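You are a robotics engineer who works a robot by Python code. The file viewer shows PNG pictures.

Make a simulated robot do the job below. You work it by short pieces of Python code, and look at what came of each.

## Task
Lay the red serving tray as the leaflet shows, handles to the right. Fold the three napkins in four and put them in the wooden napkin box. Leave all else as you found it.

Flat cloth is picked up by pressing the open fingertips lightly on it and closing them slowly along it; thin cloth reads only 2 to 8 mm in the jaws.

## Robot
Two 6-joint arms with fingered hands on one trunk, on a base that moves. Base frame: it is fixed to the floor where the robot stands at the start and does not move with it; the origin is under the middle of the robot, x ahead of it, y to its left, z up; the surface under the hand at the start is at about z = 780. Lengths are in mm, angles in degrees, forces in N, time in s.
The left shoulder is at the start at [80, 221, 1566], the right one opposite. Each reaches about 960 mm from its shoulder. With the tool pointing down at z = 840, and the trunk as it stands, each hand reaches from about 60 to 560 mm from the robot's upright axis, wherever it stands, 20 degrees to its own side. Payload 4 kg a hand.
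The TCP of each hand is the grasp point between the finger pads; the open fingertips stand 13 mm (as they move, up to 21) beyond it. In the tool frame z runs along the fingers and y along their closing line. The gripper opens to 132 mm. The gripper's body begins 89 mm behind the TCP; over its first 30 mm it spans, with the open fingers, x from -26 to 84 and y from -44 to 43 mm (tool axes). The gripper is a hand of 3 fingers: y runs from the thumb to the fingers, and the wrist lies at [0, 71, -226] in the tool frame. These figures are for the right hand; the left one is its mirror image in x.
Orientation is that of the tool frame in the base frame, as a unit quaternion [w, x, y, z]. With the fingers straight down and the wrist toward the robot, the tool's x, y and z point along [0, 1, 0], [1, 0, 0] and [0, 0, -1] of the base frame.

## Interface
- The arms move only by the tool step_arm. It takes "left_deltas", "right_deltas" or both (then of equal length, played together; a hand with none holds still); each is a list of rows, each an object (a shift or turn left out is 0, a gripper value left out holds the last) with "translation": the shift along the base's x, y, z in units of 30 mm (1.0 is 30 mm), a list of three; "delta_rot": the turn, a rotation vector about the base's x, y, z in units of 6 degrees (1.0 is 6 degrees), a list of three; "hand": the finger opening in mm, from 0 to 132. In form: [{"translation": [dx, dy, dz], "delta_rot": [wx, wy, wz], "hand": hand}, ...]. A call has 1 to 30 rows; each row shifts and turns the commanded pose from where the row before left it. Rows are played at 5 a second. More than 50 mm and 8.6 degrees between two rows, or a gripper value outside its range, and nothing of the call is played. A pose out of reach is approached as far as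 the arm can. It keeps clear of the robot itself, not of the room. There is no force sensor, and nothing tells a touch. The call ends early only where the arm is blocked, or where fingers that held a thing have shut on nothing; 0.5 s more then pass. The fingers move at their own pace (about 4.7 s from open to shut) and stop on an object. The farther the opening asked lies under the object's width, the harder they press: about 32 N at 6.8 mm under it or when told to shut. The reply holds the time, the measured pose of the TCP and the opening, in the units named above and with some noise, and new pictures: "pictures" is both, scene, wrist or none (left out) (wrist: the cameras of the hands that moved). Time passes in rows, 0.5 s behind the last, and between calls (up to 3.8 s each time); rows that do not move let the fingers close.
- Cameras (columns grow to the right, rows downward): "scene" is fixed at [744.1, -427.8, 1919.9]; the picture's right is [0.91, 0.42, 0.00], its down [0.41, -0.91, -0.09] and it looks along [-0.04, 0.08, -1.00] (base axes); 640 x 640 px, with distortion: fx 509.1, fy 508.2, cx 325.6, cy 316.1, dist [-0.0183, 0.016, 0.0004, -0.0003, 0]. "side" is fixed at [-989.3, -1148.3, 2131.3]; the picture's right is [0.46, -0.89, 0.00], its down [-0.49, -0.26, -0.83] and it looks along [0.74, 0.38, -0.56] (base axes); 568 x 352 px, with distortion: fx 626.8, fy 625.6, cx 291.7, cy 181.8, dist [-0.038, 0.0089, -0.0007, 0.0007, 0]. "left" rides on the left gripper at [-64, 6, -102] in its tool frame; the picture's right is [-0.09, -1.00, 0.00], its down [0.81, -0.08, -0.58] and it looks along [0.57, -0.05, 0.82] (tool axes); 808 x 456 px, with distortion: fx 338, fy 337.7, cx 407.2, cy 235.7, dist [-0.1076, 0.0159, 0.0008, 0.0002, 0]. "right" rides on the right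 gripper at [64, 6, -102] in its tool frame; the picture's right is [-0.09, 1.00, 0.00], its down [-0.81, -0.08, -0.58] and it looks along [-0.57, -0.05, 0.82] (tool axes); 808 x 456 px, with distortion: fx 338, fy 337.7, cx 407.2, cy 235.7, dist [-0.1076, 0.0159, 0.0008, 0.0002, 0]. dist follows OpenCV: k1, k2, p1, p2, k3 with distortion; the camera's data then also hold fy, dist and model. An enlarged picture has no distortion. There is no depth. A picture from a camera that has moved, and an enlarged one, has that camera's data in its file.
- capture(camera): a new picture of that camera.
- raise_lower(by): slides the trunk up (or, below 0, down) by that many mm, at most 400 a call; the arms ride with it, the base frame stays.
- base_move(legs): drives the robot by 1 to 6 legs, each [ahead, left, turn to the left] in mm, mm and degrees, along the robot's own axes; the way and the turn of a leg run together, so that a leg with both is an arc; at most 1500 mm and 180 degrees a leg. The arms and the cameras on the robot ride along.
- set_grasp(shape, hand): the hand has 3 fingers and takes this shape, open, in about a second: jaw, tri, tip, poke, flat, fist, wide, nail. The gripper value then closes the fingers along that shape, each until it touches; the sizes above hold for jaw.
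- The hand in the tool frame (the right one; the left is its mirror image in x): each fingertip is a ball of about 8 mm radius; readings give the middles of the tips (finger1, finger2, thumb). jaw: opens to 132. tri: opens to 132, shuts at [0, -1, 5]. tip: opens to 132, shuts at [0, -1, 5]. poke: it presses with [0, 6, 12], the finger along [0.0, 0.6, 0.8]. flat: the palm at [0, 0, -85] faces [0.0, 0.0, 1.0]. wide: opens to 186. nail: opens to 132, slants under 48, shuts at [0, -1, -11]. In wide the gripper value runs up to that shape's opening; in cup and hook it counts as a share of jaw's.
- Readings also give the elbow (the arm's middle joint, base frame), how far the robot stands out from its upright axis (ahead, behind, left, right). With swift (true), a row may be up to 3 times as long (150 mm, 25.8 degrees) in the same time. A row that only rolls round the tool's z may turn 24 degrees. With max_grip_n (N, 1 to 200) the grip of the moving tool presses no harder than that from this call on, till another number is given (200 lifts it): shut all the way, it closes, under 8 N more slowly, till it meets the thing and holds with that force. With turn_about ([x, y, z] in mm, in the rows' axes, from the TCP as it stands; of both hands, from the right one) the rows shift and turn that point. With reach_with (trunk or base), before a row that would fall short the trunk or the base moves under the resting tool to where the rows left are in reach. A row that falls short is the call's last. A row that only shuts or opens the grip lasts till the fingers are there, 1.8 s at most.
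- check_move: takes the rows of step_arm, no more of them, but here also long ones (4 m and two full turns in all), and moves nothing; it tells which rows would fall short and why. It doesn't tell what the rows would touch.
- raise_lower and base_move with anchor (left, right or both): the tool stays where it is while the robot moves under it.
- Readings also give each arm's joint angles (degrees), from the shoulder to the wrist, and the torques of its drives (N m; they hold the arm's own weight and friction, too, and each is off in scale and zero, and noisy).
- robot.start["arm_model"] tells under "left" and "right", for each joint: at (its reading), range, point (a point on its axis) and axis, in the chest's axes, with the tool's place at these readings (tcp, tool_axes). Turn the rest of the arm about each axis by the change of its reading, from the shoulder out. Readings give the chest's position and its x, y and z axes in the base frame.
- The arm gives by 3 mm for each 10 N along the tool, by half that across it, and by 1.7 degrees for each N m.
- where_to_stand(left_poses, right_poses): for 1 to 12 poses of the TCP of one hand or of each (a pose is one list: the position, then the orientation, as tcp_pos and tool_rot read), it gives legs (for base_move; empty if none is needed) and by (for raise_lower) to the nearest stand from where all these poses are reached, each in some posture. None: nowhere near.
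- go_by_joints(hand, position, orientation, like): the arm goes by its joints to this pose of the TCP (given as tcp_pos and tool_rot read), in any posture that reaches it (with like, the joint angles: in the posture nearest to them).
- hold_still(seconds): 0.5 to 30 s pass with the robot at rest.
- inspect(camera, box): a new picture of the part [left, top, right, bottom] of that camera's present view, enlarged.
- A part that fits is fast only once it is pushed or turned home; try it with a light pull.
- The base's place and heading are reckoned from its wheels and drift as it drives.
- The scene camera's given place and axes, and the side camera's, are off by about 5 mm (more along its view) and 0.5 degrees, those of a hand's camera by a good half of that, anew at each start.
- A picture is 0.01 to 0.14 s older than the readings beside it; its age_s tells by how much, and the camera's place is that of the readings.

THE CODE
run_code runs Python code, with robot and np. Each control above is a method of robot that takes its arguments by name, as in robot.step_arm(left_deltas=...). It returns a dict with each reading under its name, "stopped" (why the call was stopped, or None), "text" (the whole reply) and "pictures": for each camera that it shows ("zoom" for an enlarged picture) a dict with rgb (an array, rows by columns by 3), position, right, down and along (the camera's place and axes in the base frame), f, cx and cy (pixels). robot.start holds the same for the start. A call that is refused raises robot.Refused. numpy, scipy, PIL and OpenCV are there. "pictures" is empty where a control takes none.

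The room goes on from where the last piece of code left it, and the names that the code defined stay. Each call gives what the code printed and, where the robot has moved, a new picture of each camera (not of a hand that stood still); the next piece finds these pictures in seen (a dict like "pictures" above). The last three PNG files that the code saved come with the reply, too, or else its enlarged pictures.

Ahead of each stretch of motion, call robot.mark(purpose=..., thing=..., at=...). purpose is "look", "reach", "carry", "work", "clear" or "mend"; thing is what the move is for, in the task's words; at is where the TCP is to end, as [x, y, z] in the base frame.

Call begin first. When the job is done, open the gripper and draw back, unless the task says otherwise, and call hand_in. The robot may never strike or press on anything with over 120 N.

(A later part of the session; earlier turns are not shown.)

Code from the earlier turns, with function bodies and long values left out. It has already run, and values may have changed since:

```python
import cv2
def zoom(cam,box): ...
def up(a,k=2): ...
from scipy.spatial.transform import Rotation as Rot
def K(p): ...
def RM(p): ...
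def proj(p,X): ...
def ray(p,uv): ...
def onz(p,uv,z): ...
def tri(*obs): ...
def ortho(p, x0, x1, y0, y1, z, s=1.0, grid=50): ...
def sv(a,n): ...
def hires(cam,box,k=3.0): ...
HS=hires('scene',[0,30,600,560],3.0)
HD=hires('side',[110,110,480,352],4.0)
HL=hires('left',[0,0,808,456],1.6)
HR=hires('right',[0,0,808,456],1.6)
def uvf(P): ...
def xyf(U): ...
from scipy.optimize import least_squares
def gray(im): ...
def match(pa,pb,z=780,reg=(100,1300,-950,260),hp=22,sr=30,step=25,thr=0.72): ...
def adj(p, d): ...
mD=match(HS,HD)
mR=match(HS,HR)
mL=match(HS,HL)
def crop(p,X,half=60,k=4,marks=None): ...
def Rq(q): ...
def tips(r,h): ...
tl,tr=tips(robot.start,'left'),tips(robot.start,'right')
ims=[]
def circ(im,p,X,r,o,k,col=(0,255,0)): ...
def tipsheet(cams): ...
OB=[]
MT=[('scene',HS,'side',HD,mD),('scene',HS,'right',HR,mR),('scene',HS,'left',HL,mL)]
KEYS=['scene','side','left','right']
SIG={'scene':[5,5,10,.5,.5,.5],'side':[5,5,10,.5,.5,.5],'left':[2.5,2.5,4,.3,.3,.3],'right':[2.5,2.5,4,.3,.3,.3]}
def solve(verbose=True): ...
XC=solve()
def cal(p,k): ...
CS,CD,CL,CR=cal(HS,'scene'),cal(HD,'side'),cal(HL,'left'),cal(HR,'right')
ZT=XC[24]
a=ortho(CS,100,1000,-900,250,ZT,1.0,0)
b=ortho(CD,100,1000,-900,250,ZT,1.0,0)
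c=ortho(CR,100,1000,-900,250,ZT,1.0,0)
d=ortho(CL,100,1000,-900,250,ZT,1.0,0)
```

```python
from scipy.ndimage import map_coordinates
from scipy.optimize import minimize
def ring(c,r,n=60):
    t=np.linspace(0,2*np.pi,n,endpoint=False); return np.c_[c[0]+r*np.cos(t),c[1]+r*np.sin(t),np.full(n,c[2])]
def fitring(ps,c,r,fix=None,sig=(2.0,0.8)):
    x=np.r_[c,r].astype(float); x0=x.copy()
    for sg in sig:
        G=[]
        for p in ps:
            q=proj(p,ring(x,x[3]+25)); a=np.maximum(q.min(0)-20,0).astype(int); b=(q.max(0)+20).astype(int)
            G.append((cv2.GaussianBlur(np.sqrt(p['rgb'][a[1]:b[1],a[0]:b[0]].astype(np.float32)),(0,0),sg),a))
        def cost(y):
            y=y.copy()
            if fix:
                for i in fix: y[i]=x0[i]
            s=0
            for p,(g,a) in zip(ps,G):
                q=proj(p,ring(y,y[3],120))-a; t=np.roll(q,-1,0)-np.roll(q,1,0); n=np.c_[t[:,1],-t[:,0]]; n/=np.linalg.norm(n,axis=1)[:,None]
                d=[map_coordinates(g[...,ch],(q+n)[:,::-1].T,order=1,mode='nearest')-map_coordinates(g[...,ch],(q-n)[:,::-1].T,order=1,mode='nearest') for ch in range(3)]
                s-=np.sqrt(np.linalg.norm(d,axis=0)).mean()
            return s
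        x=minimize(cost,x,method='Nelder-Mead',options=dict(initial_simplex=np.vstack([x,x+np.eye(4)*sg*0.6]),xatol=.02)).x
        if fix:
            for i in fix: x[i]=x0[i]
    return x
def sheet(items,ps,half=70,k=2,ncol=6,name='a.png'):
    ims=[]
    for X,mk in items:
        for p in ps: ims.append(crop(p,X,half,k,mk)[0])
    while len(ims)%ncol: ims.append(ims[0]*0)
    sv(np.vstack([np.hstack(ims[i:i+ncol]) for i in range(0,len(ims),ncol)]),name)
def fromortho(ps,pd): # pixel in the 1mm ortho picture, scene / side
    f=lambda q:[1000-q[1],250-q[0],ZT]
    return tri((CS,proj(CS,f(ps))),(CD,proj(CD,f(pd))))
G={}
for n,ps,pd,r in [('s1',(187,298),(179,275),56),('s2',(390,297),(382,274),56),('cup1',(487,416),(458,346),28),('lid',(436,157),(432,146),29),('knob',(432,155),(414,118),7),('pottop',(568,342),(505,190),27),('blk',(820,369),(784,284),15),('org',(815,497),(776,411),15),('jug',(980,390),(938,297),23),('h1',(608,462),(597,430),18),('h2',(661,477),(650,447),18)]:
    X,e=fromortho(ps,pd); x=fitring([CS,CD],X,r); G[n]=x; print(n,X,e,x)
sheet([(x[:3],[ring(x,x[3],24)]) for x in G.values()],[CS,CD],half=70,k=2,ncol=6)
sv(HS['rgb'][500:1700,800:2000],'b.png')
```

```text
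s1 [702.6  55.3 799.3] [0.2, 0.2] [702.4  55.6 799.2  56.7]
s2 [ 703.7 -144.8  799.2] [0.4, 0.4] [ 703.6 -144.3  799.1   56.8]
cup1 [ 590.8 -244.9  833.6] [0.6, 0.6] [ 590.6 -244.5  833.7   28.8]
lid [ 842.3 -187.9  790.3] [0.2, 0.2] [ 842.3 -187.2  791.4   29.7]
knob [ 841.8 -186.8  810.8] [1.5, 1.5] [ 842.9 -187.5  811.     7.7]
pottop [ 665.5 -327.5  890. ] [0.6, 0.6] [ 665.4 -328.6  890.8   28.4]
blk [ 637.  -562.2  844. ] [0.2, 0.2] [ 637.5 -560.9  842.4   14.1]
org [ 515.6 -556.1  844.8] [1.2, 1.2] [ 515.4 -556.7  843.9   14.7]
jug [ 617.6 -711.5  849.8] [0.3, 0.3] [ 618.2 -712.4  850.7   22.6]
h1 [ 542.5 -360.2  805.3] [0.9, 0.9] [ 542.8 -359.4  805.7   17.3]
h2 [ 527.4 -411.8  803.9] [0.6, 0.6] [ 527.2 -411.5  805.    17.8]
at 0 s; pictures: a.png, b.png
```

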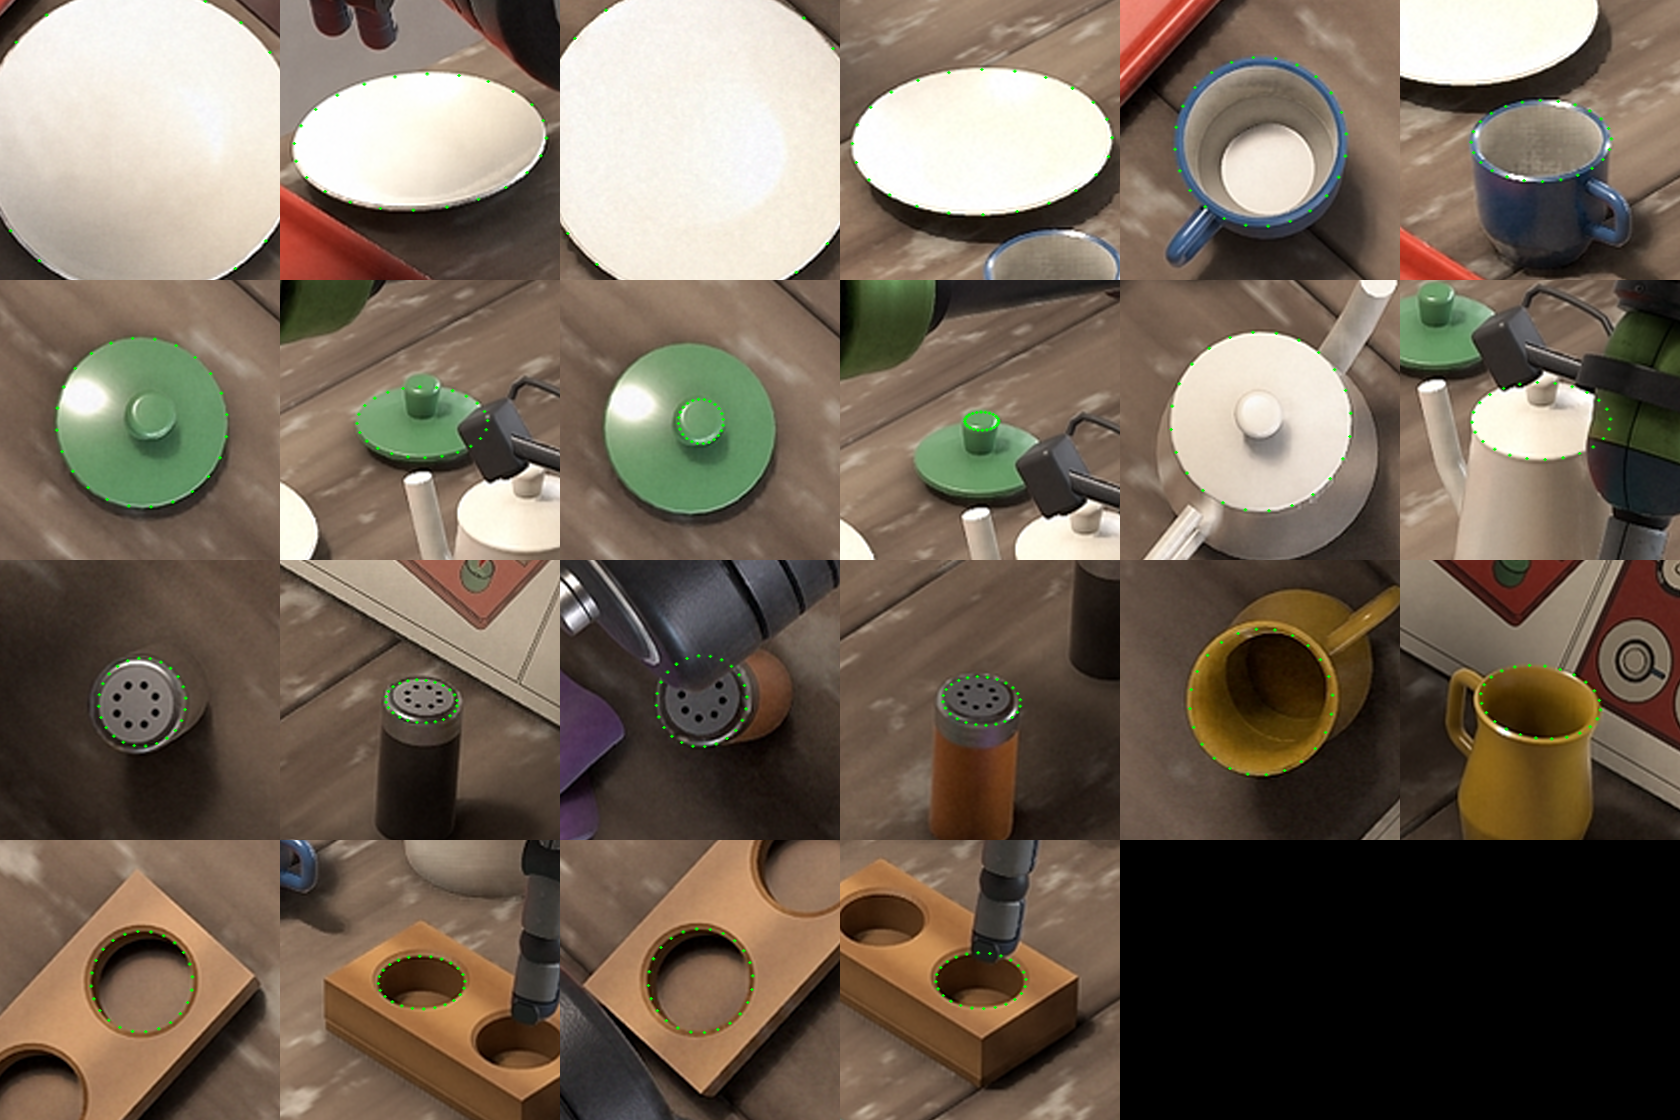

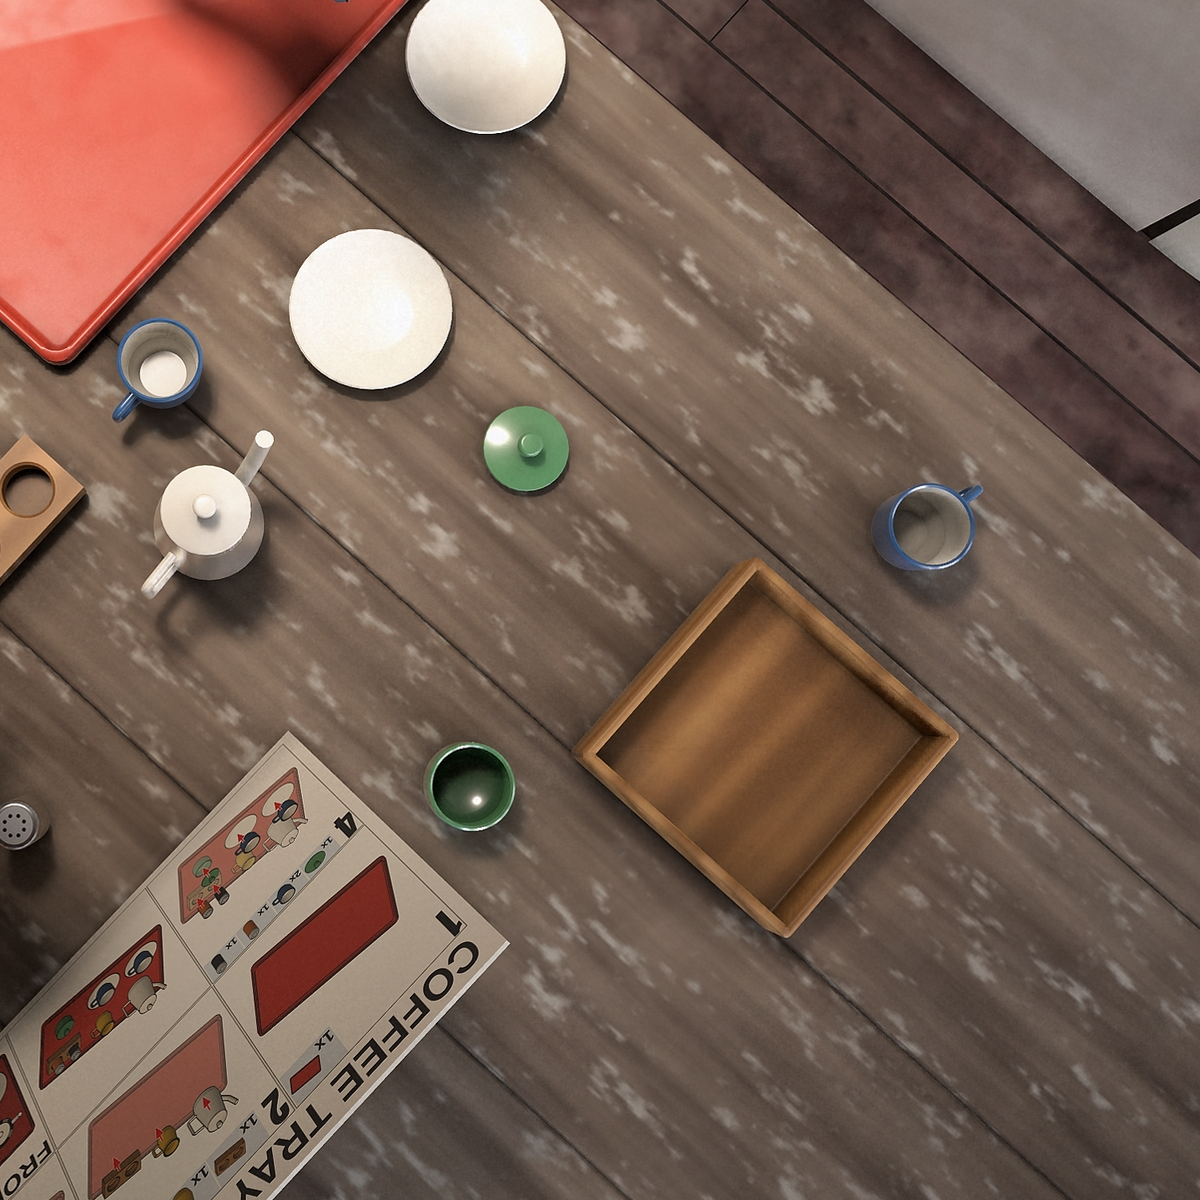

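```python
o=np.array([800,500])
G['cup2']=fitring([CS],onz(CS,o+[932,526],833.7),28.8,fix=[2])
X,e=tri((CS,o+[470,786]),(CD,[1112,322])); G['bowl']=fitring([CS,CD],X,29.5); print(X,e,G['cup2'],G['bowl'])
print('box corner',tri((CS,o+[789,937]),(CD,[1175,187])),tri((CS,o+[573,752]),(CD,[1030,232])), tri((CS,o+[789,937]),(CD,[1090,277])))
LF=[tri((CS,o+[290,731]),(CD,[1077,436])),tri((CS,o+[508,944]),(CD,[1211,111]))]; print(LF)
def ortho_uv(p,u0,u1,v0,v1,z,s=1.0,grid=50):
    us=u1-np.arange(int((u1-u0)*s))/s; vs=v1-np.arange(int((v1-v0)*s))/s
    X,Y=np.meshgrid(us,vs,indexing='ij'); uv=proj(p,xyf(np.stack([X,Y,np.full_like(X,z)],-1))).astype(np.float32)
    im=cv2.remap(np.ascontiguousarray(p['rgb']),uv[...,0],uv[...,1],cv2.INTER_CUBIC)
    if grid:
        ov=im.copy()
        for x in range(int(np.ceil(u0/grid))*grid,int(u1),grid):
            r=int(round((u1-x)*s)); cv2.line(ov,(0,r),(im.shape[1],r),(255,255,0),1)
        for y in range(int(np.ceil(v0/grid))*grid,int(v1),grid):
            c=int(round((v1-y)*s)); cv2.line(ov,(c,0),(c,im.shape[0]),(255,255,0),1)
        im=cv2.addWeighted(ov,.3,im,.7,0)
        for x in range(int(np.ceil(u0/grid))*grid,int(u1),grid): cv2.putText(im,str(x),(2,int((u1-x)*s)-2),0,.4,(0,255,255),1)
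        for y in range(int(np.ceil(v0/grid))*grid,int(v1),grid): cv2.putText(im,str(y),(int((v1-y)*s)+2,12),0,.35,(0,255,255),1)
    return im
sv(ortho_uv(CS,250,1250,-750,350,ZT,1.2,50),'a.png')
sv(np.hstack([ortho_uv(CS,260,620,-150,340,799,1.7,50),ortho_uv(CD,260,620,-150,340,799,1.7,50)]),'b.png')
HF=hires('side',[385,195,450,250],6.0); 
up(HF['rgb'],2).save('c.png'); print(HF['rgb'].shape)
```

```text
[ 896.1 -414.6  825.4] [1.6, 1.6] [1105.8 -131.1  833.7   28.3] [ 899.1 -416.8  824.8   27.2]
box corner (array([1108.8, -402.9,  852.9]), [17.0, 17.0]) (array([ 927.4, -345.9,  882.3]), [26.7, 26.7]) (array([1124.5, -363.4,  740.8]), [61.9, 61.9])
[(array([ 775.3, -433.8,  784.1]), [0.6, 0.6]), (array([ 916.1, -483. , 1044.7]), [1.2, 1.2])]
(531, 568, 3)
at 0 s; pictures: a.png, b.png, c.png
```

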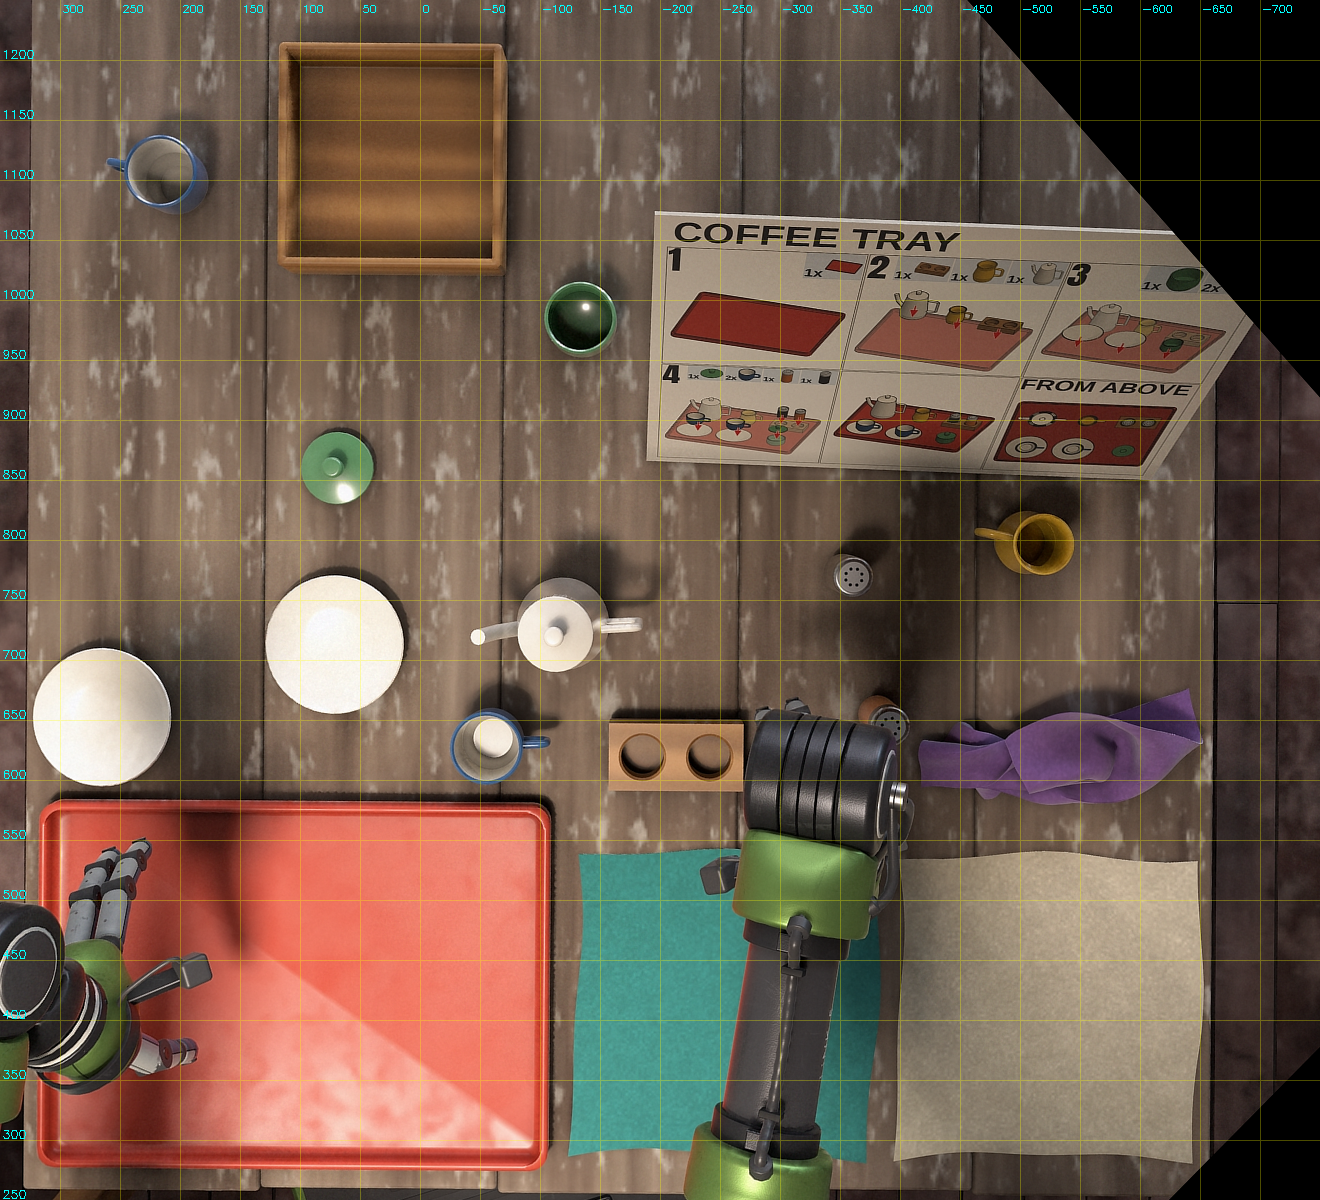

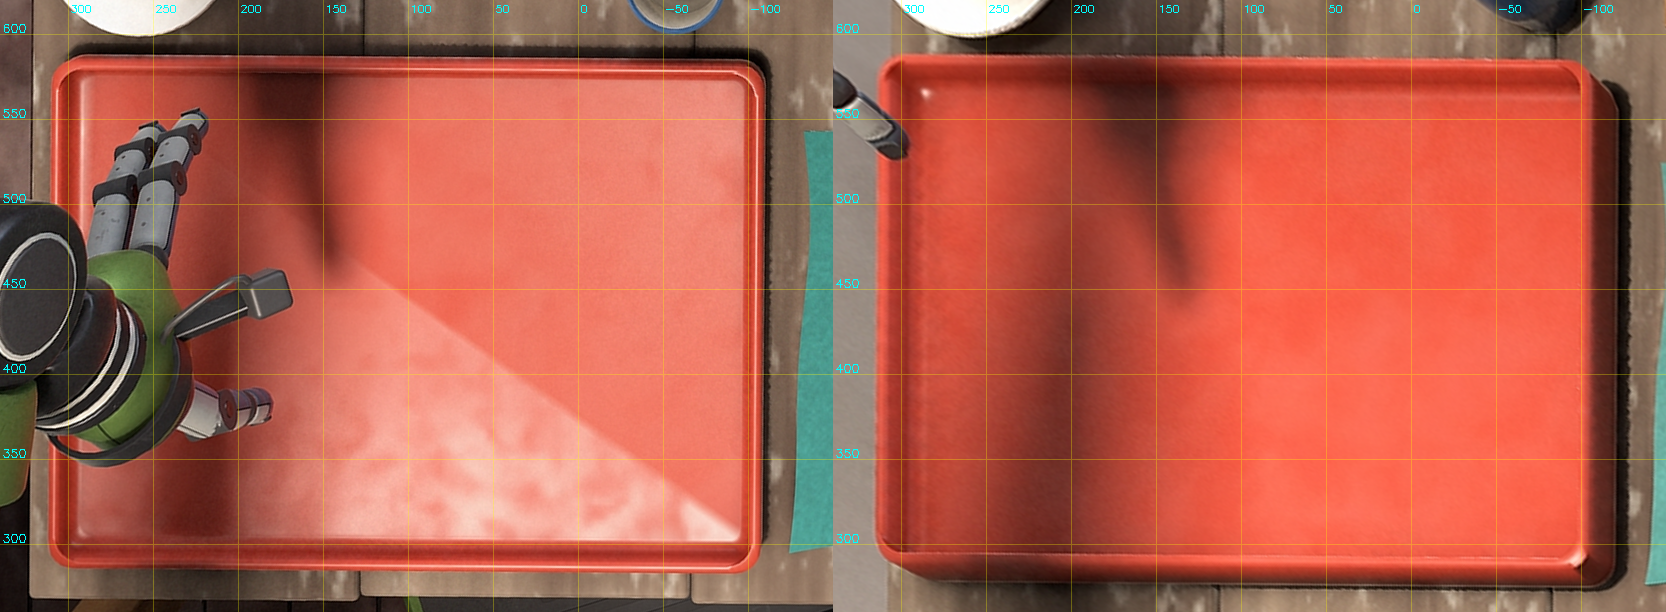

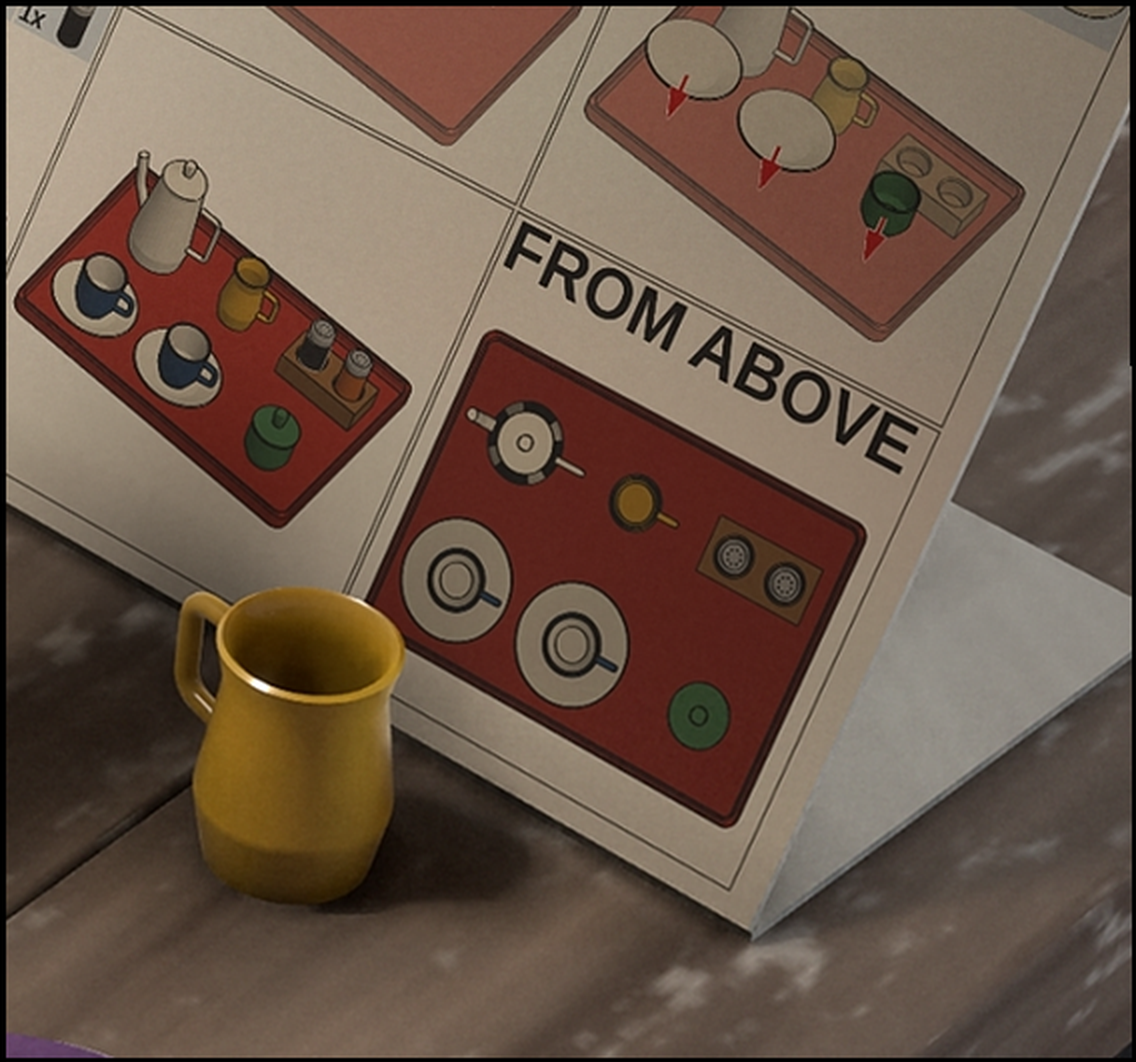

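```python
def line(a,b): return np.cross([*a,1],[*b,1])
def isect(l,m): p=np.cross(l,m); return p[:2]/p[2]
lt,lr,lb,ll=line((502,330),(860,522)),line((867,541),(739,820)),line((722,828),(406,641)),line((483,338),(368,596))
src=np.float32([isect(lt,ll),isect(lt,lr),isect(lb,lr),isect(lb,ll)]); dst=np.float32([[0,0],[418,0],[418,301],[0,301]])*2+40
Hm=cv2.getPerspectiveTransform(src,dst); im=cv2.warpPerspective(np.array(up(HF['rgb'],2)),Hm,(916,682)); sv(im,'a.png')
pts={'pot':(526,442),'jug':(635,503),'blk':(734,555),'org':(785,583),'s1':(457,580),'s2':(572,645),'bowl':(699,716)}
TGT={}
for n,q in pts.items():
    a=(cv2.perspectiveTransform(np.float32([[q]]),Hm)[0,0]-40)/2
    du,dv=150.5-a[1],209-a[0]; th=np.radians(-0.4)
    U=np.array([435+du*np.cos(th)-dv*np.sin(th),102+du*np.sin(th)+dv*np.cos(th)]); TGT[n]=U; print(n,a,'uv',U,'xy',xyf(U))
for n in G: print(n,uvf(G[n][:3]),G[n][3].round(1))
ims=[]
for n,hh in (('jug',90),('pottop',130),('bowl',90)):
    X=G[n][:3]-[0,0,25]; ims.append(np.vstack([cv2.resize(crop(p,X,hh,3)[0],(500,500)) for p in (CS,CD)]))
sv(np.hstack(ims),'b.png')
```

```text
pot [82.5 81.5] uv [504.9 228. ] xy [549.5  70.4]
jug [204.9  82.3] uv [503.3 105.6] xy [512.1 -46.2]
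blk [311.4  80.2] uv [504.6  -0.9] xy [ 482.2 -148.4]
org [365.6  80.1] uv [504.3 -55.1] xy [ 466.1 -200.1]
s1 [ 76.  226.5] uv [359.9 235.6] xy [413. 120.]
s2 [206.  225.4] uv [360.2 105.5] xy [375.3  -4.4]
bowl [344.2 223.5] uv [361.1 -32.7] xy [ 335.7 -136.8]
s1 [655.5 258.5 799.2] 56.7
s2 [715.1  67.7 799.1] 56.8
cup1 [636.2 -61.1 833.7] 28.8
lid [860.2  67.2 791.4] 29.7
knob [860.9  67.1 811. ] 7.7
pottop [ 732.4 -119.7  890.8] 28.4
blk [ 773.6 -350.   842.4] 14.1
org [ 655.6 -381.6  843.9] 14.7
jug [ 799.5 -500.5  850.7] 22.6
h1 [ 624.2 -185.   805.7] 17.3
h2 [ 624.5 -239.4  805. ] 17.8
cup2 [1095.8  197.9  833.7] 28.3
bowl [ 981.7 -135.7  824.8] 27.2
at 0 s; pictures: a.png, b.png
```

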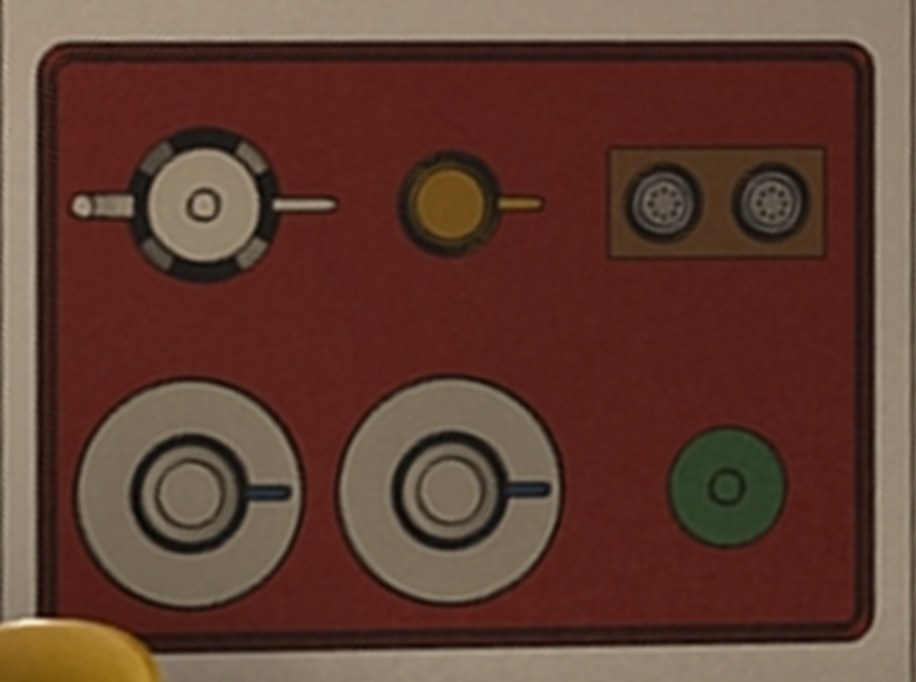

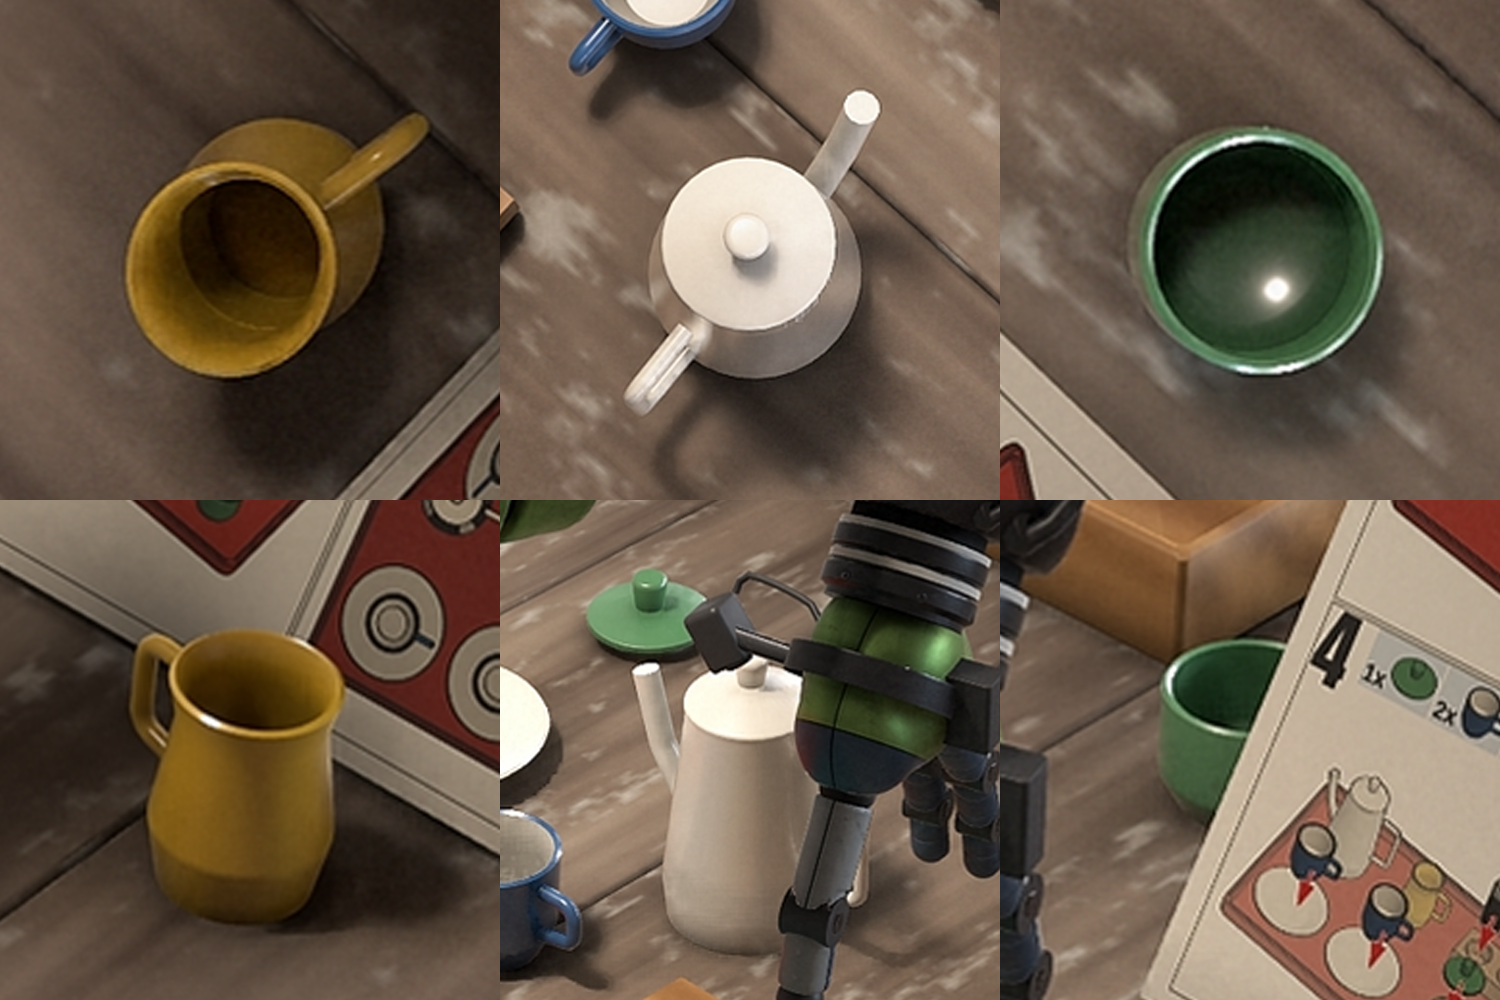

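```python
HU=cal(hires('side',[340,20,568,352],2.8),'side'); sv(HU['rgb'],'a.png'); print(HU['rgb'].shape)
HB=cal(zoom('scene',[0,520,120,640]),'scene'); sv(HB['rgb'],'b.png')
sv(np.hstack([ortho_uv(CS,-100,500,250,950,750,1.0,50),ortho_uv(CL,-100,500,250,950,750,1.0,50)]),'c.png')
```

```text
(1057, 806, 3)
at 0 s; pictures: a.png, b.png, c.png
```

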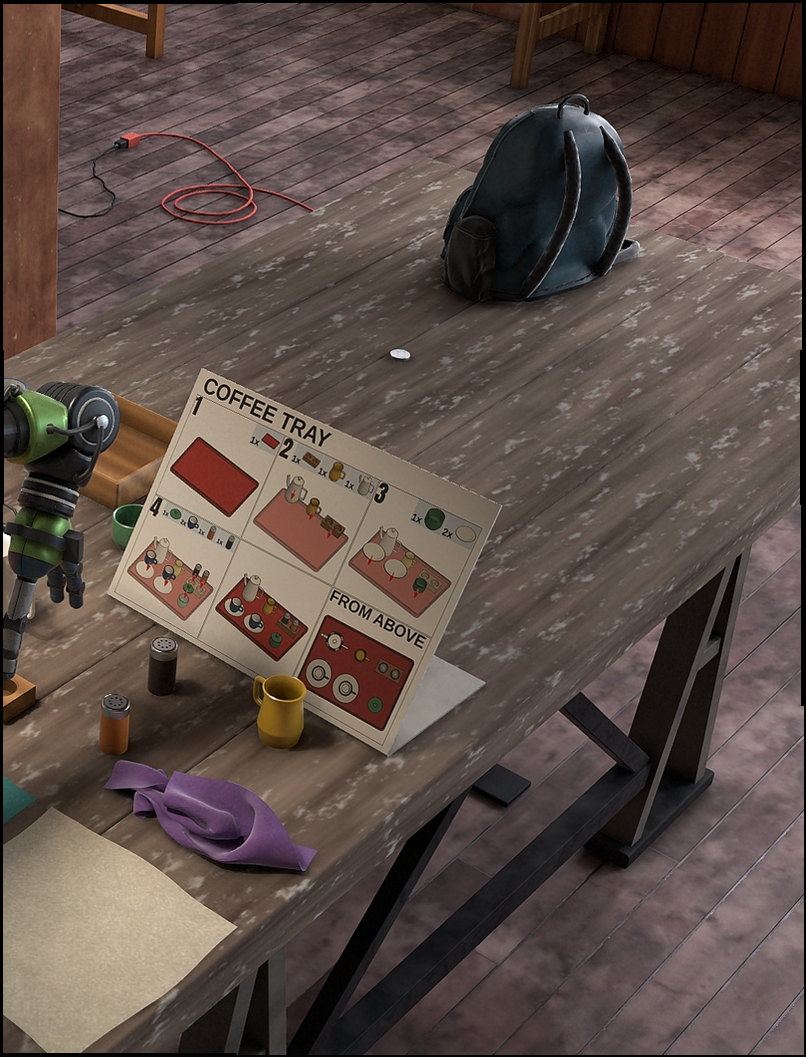

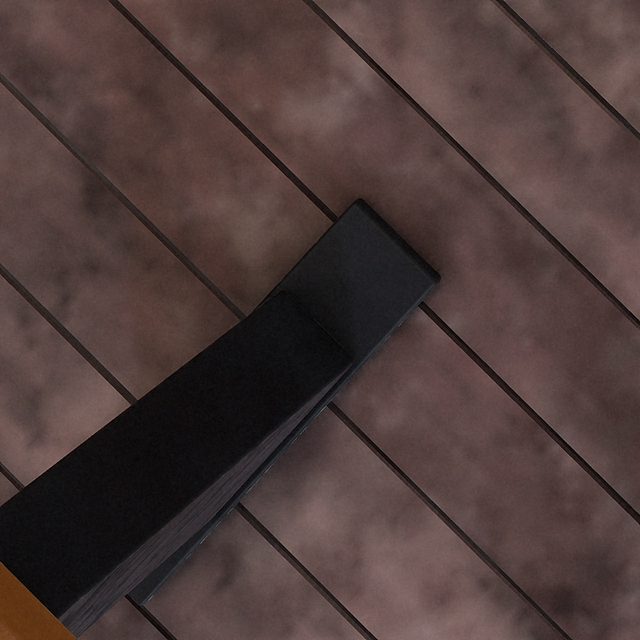

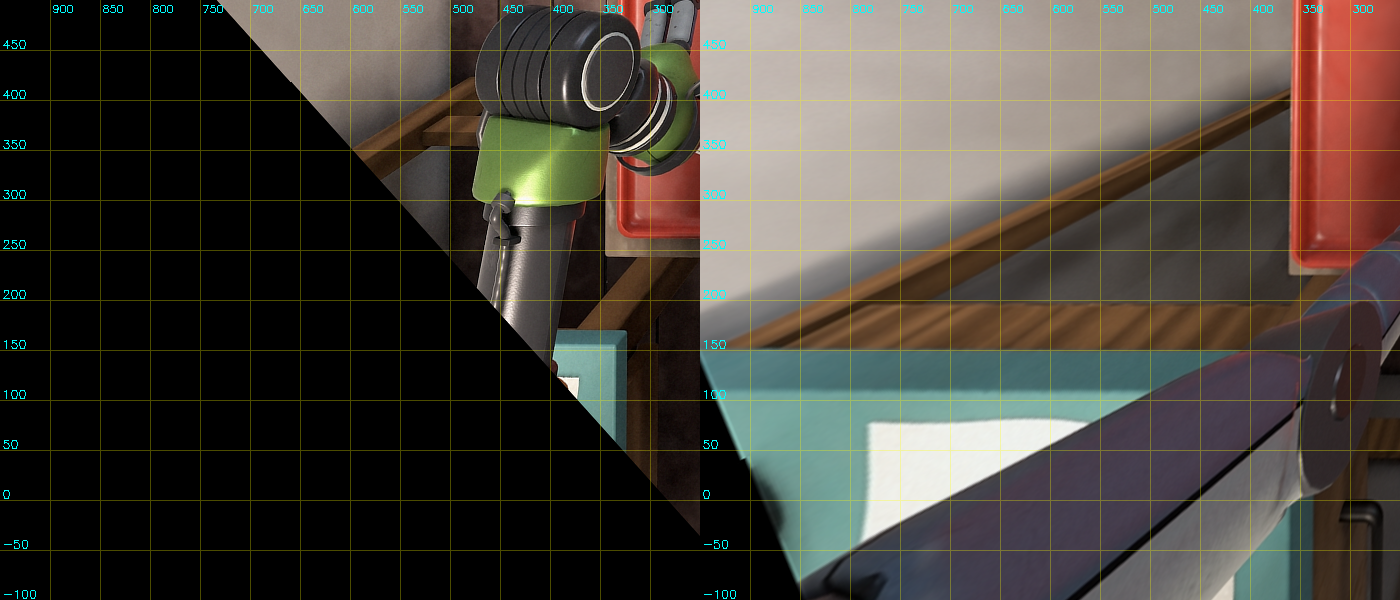

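```python
print('table far corner',uvf(onz(HU,[[432,157],[800,272]],ZT)))
print('far leg foot',uvf(onz(HU,[[626,868],[713,783],[587,846]],0)))
print('bench far foot',uvf(onz(HU,[[505,808],[531,790],[472,792]],0)))
print('right bench foot',uvf(onz(HB,[[360,199],[440,280],[140,603]],15)))
for z in (430,450,470): print(z,'right bench top edge',uvf(onz(HB,[[0,560],[78,638]],z))[:,:2].ravel(), uvf(onz(CR,[[505,630],[512,692],[940,678]],z))[:,:2].ravel(),'under',uvf(onz(CD,[[517,1010],[628,935],[640,1090]],z))[:,:2].ravel())
def onv(p,uv,v):
    d=uvf(ray(p,uv)); o=uvf(p['position']); return o+d*((v-o[1])/d[:,1])[:,None]
print('far leg',onv(HU,[[750,548],[706,780],[634,845]],-560))
print('near leg',onv(HU,[[284,957],[287,1050],[228,1050]],-560))
```

```text
table far corner [[2362.5  306.3  781.7]
 [2367.8 -395.7  781.7]]
far leg foot [[1742.1 -586.7    0. ]
 [2037.9 -590.8    0. ]
 [1744.5 -515.7    0. ]]
bench far foot [[1731.6 -370.6    0. ]
 [1802.9 -378.1    0. ]
 [1727.8 -309.2    0. ]]
right bench foot [[  600.8 -1309.7    15. ]
 [  677.9 -1311.3    15. ]
 [  673.2 -1590.9    15. ]]
430 right bench top edge [  637.9 -1319.4   695.6 -1319.7] [  336.7 -1339.3   342.1 -1629.5  1383.8 -1335.9] under [ 307.9  -81.2  428.6  -82.8  323.  -217.8]
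450 right bench top edge [  640.5 -1304.3   697.4 -1304.5] [  345.2 -1303.    350.4 -1583.6  1357.5 -1299.8] under [ 297.2  -96.6  416.4  -98.2  312.1 -231.5]
470 right bench top edge [  643.  -1289.2   699.3 -1289.4] [  353.7 -1266.7   358.7 -1537.7  1331.3 -1263.6] under [ 286.4 -112.   404.2 -113.5  301.1 -245.3]
far leg [[1986.2 -560.   494.8]
 [2098.2 -560.   -49.3]
 [1829.2 -560.   -24.9]]
near leg [[ 773.7 -560.   496.9]
 [ 810.7 -560.   306.7]
 [ 677.9 -560.   415.1]]
at 0 s; pictures: none, as the robot has not moved
```

```python
open('/workdir/runs/start0/kin.py','w').write('''
AM=robot.start['arm_model']; JI=[0,1,3,4,5,6]
def rod(a,t):
    Kx=np.array([[0,-a[2],a[1]],[a[2],0,-a[0]],[-a[1],a[0],0]]); return np.eye(3)+np.sin(t)*Kx+(1-np.cos(t))*Kx@Kx
MOD={}
for h in AM:
    m=AM[h]; ax=np.array(m['axis'])[JI]; ax/=np.linalg.norm(ax,axis=1)[:,None]; u_,_,v_=np.linalg.svd(np.array(m['tool_axes']).T)
    MOD[h]=dict(at=np.array(m['at'])[JI],rg=np.array(m['range'])[JI],pt=np.array(m['point'])[JI],ax=ax,tcp=np.array(m['tcp']),R=u_@v_)
def fk(h,q):
    m=MOD[h]; R=np.eye(3); t=np.zeros(3); P=[];A=[]
    for i in range(6):
        P.append(R@m['pt'][i]+t); A.append(R@m['ax'][i]); r=rod(m['ax'][i],np.radians(q[i]-m['at'][i]))
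        t=t+R@(m['pt'][i]-r@m['pt'][i]); R=R@r
    return R@m['tcp']+t,R@m['R'],np.array(P),np.array(A)
def logR(R): return Rot.from_matrix(R).as_rotvec()
def ik(h,p,R,q0,it=25,clip=True):
    q=np.array(q0,float); rg=MOD[h]['rg']
    for k in range(it):
        t,Rc,P,A=fk(h,q); e=np.r_[p-t,logR(R@Rc.T)*200]
        if np.linalg.norm(e)<0.05: break
        J=np.vstack([np.cross(A,t-P).T,A.T*200]); d=np.degrees(np.linalg.solve(J.T@J+4*np.eye(6),J.T@e)); d*=min(1,20/max(abs(d).max(),1e-9))
        q=q+d
        if clip: q=np.clip(q,rg[:,0],rg[:,1])
    return q,float(np.linalg.norm(e))
def Rz(d): return Rot.from_euler('z',d,degrees=True).as_matrix()
R0=np.array([[0,1,0],[1,0,0],[0,0,-1.]])
def ori(psi,tu=0,tv=0):
    # psi: heading of thumb->fingers; tu,tv: the fingers lean toward +u,+v by these degrees
    return Rot.from_rotvec(np.radians([tv,-tu,0])).as_matrix()@Rz(psi)@R0
def unori(R,near=0):
    z=R[:,2]; ax=np.cross([0,0,-1],z); s=np.linalg.norm(ax); rv=ax/s*np.arctan2(s,-z[2]) if s>1e-9 else np.zeros(3)
    y=(Rot.from_rotvec(-rv).as_matrix()@R)[:,1]; psi=np.degrees(np.arctan2(y[1],y[0])); psi+=360*round((near-psi)/360)
    return psi,-np.degrees(rv[1]),np.degrees(rv[0])
def chest_of(u,v,hd,z): return np.array([u,v,z])+Rz(hd)@[3,0,0],Rz(hd)
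def ikc(h,ch,p,R,q0,**k): return ik(h,ch[1].T@(np.asarray(p,float)-ch[0]),ch[1].T@R,q0,**k)
def ik_all(h,ch,p,R):
    # analytic seed for the arm, both wrist branches
    pc=ch[1].T@(np.asarray(p,float)-ch[0]); Rc=ch[1].T@R; W=pc+Rc@[0,70,-226]; sg=1 if h=='left' else -1
    d=W-[75.4,sg*221,0]; out=[]
    if np.linalg.norm(d)>720: return out
    q1=sg*np.degrees(np.arctan2(d[1],d[0])); r=np.hypot(d[0],d[1]); D=np.linalg.norm(d)
    a=np.degrees(np.arccos(np.clip((377**2+D*D-344**2)/(2*377*D),-1,1))); b=np.degrees(np.arccos(np.clip((377**2+344**2-D*D)/(2*377*344),-1,1)))
    q=MOD[h]['at'].copy(); q[0]=q1; q[1]=np.degrees(np.arctan2(r,-d[2]))-a-5.9; q[2]=180-b+12.1
    for s5,s6,s7 in ((0,-80,0),(90,-80,90),(-90,-80,-90),(90,-80,-90),(-90,-80,90),(0,-50,150),(0,-50,-150)):
        q[3:]=s5,s6,s7; s,e=ik(h,pc,Rc,q,40,clip=False)
        if e<0.5:
            s=(s+180)%360-180; f=s.copy(); f[3]+=180; f[4]*=-1; f[5]+=180; f=(f+180)%360-180
            return sorted([s,f],key=lambda x:x[4])
    return out
def margin(h,q): rg=MOD[h]['rg'].astype(float).copy(); rg[2,0]=16; return float(np.minimum(q-rg[:,0],rg[:,1]-q).min())
''')
exec(open('/workdir/runs/start0/kin.py').read())
def show(h,st,p,psi,tu=0,tv=0):
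    s=ik_all(h,chest_of(*st),p,ori(psi,tu,tv))
    return ' | '.join('%s m%d'%(np.round(q).astype(int).tolist(),margin(h,q)) for q in s[:1]) or '-'
st=(215,-40,0,1450)
for nm,h,a,b,dpsi,psis in [('stand','right',(624,-212,805),(504,-28,810),0,(90,-90,180)),('jug','right',(800,-500,825),(504,105,830),185,(180,-160,-140)),('pot','left',(732,-120,850),(504,228,855),0,(180,-150,150,-30,30)),('pot','right',(732,-120,850),(504,228,855),0,(180,-150,150,-30,30)),
   ('s1','left',(655,258,800),(360,235,805),0,(-135,-90,-45,45,90,135)),('s1','right',(655,258,800),(360,235,805),0,(-135,-45,45,135,180)),('s2','right',(715,68,800),(360,105,805),0,(-135,-45,45,135,180))]:
    for psi in psis: print(nm,h,psi,show(h,st,a,psi),'->',show(h,st,b,psi+dpsi))
```

```text
stand right 90 [-20, -4, 93, -38, -102, -74] m13 -> [-55, -2, 92, -25, -122, -42] m-6
stand right -90 [4, -7, 96, 40, -92, 86] m23 -> [-37, -18, 106, 34, -66, 120] m40
stand right 180 [-10, -18, 105, -9, -49, -166] m5 -> [-59, -17, 105, -36, -70, -114] m41
jug right 180 [29, 19, 67, 23, -53, 143] m29 -> [-53, 13, 77, 32, -115, 55] m0
jug right -160 [31, 22, 63, 34, -62, 119] m46 -> [-55, 16, 73, 23, -123, 37] m-7
jug right -140 [32, 26, 56, 40, -73, 99] m40 -> [-58, 17, 71, 11, -127, 16] m-12
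pot left 180 [-40, 15, 78, -27, -63, -134] m37 -> [18, -37, 125, 15, -51, 156] m15
pot left -150 [-42, 20, 70, -38, -79, -104] m36 -> [4, -36, 125, -21, -54, -147] m21
pot left 150 [-35, 12, 81, -4, -54, -173] m-1 -> [29, -33, 124, 35, -71, 115] m23
pot left -30 [-34, 43, 32, 3, -115, 4] m0 -> [2, -17, 113, -26, -129, -43] m-13
pot left 30 [-28, 32, 51, 34, -104, 61] m10 -> [17, -15, 112, 12, -135, 19] m-20
pot right 180 [-21, 2, 94, -15, -59, -156] m16 -> [-74, 20, 71, -39, -81, -103] m32
pot right -150 [-15, 1, 95, 11, -58, 163] m9 -> [-72, 15, 79, -28, -64, -132] m35
pot right 150 [-25, 5, 90, -33, -73, -122] m42 -> [-74, 27, 61, -39, -97, -78] m17
pot right -30 [-12, 21, 69, 29, -119, 49] m-3 -> [-59, 24, 66, 40, -90, 89] m24
pot right 30 [-19, 24, 64, -9, -127, -14] m-12 -> [-63, 37, 43, 22, -114, 35] m1
s1 left -135 [5, -10, 98, -29, -59, -131] m40 -> [10, -54, 121, -37, -38, -121] m11
s1 left -90 [1, -3, 91, -40, -88, -89] m26 -> [-15, -47, 120, -38, -87, -68] m19
s1 left -45 [4, 5, 82, -32, -113, -54] m2 -> [1, -40, 118, -29, -106, -48] m8
s1 left 45 [17, 8, 78, 21, -121, 33] m-6 -> [42, -34, 116, 2, -122, 4] m-6
s1 left 90 [22, 2, 86, 37, -102, 71] m12 -> [62, -36, 117, 19, -116, 31] m0
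s1 left 135 [22, -7, 95, 38, -74, 107] m40 -> [81, -42, 119, 32, -101, 53] m13
s1 right -135 [-56, 35, 37, -13, -33, -160] m11 -> [-88, 10, 76, -31, -59, -127] m18
s1 right -45 - -> [-75, 13, 73, 37, -68, 112] m31
s1 right 45 - -> [-78, 33, 42, 22, -109, 34] m6
s1 right 135 - -> [-88, 30, 47, -29, -105, -47] m10
s1 right 180 - -> [-91, 19, 64, -40, -85, -85] m16
s2 right -135 [-37, 14, 71, 8, -45, 168] m3 -> [-87, -10, 99, -29, -61, -130] m19
s2 right -45 [-31, 31, 44, 39, -88, 70] m27 -> [-70, -7, 96, 38, -74, 109] m37
s2 right 45 - -> [-74, 8, 79, 22, -122, 35] m-6
s2 right 135 [-46, 27, 52, -40, -81, -82] m33 -> [-88, 6, 82, -31, -114, -53] m0
s2 right 180 [-43, 17, 67, -32, -56, -125] m46 -> [-91, -2, 91, -40, -90, -89] m16
at 0 s; pictures: none, as the robot has not moved
```

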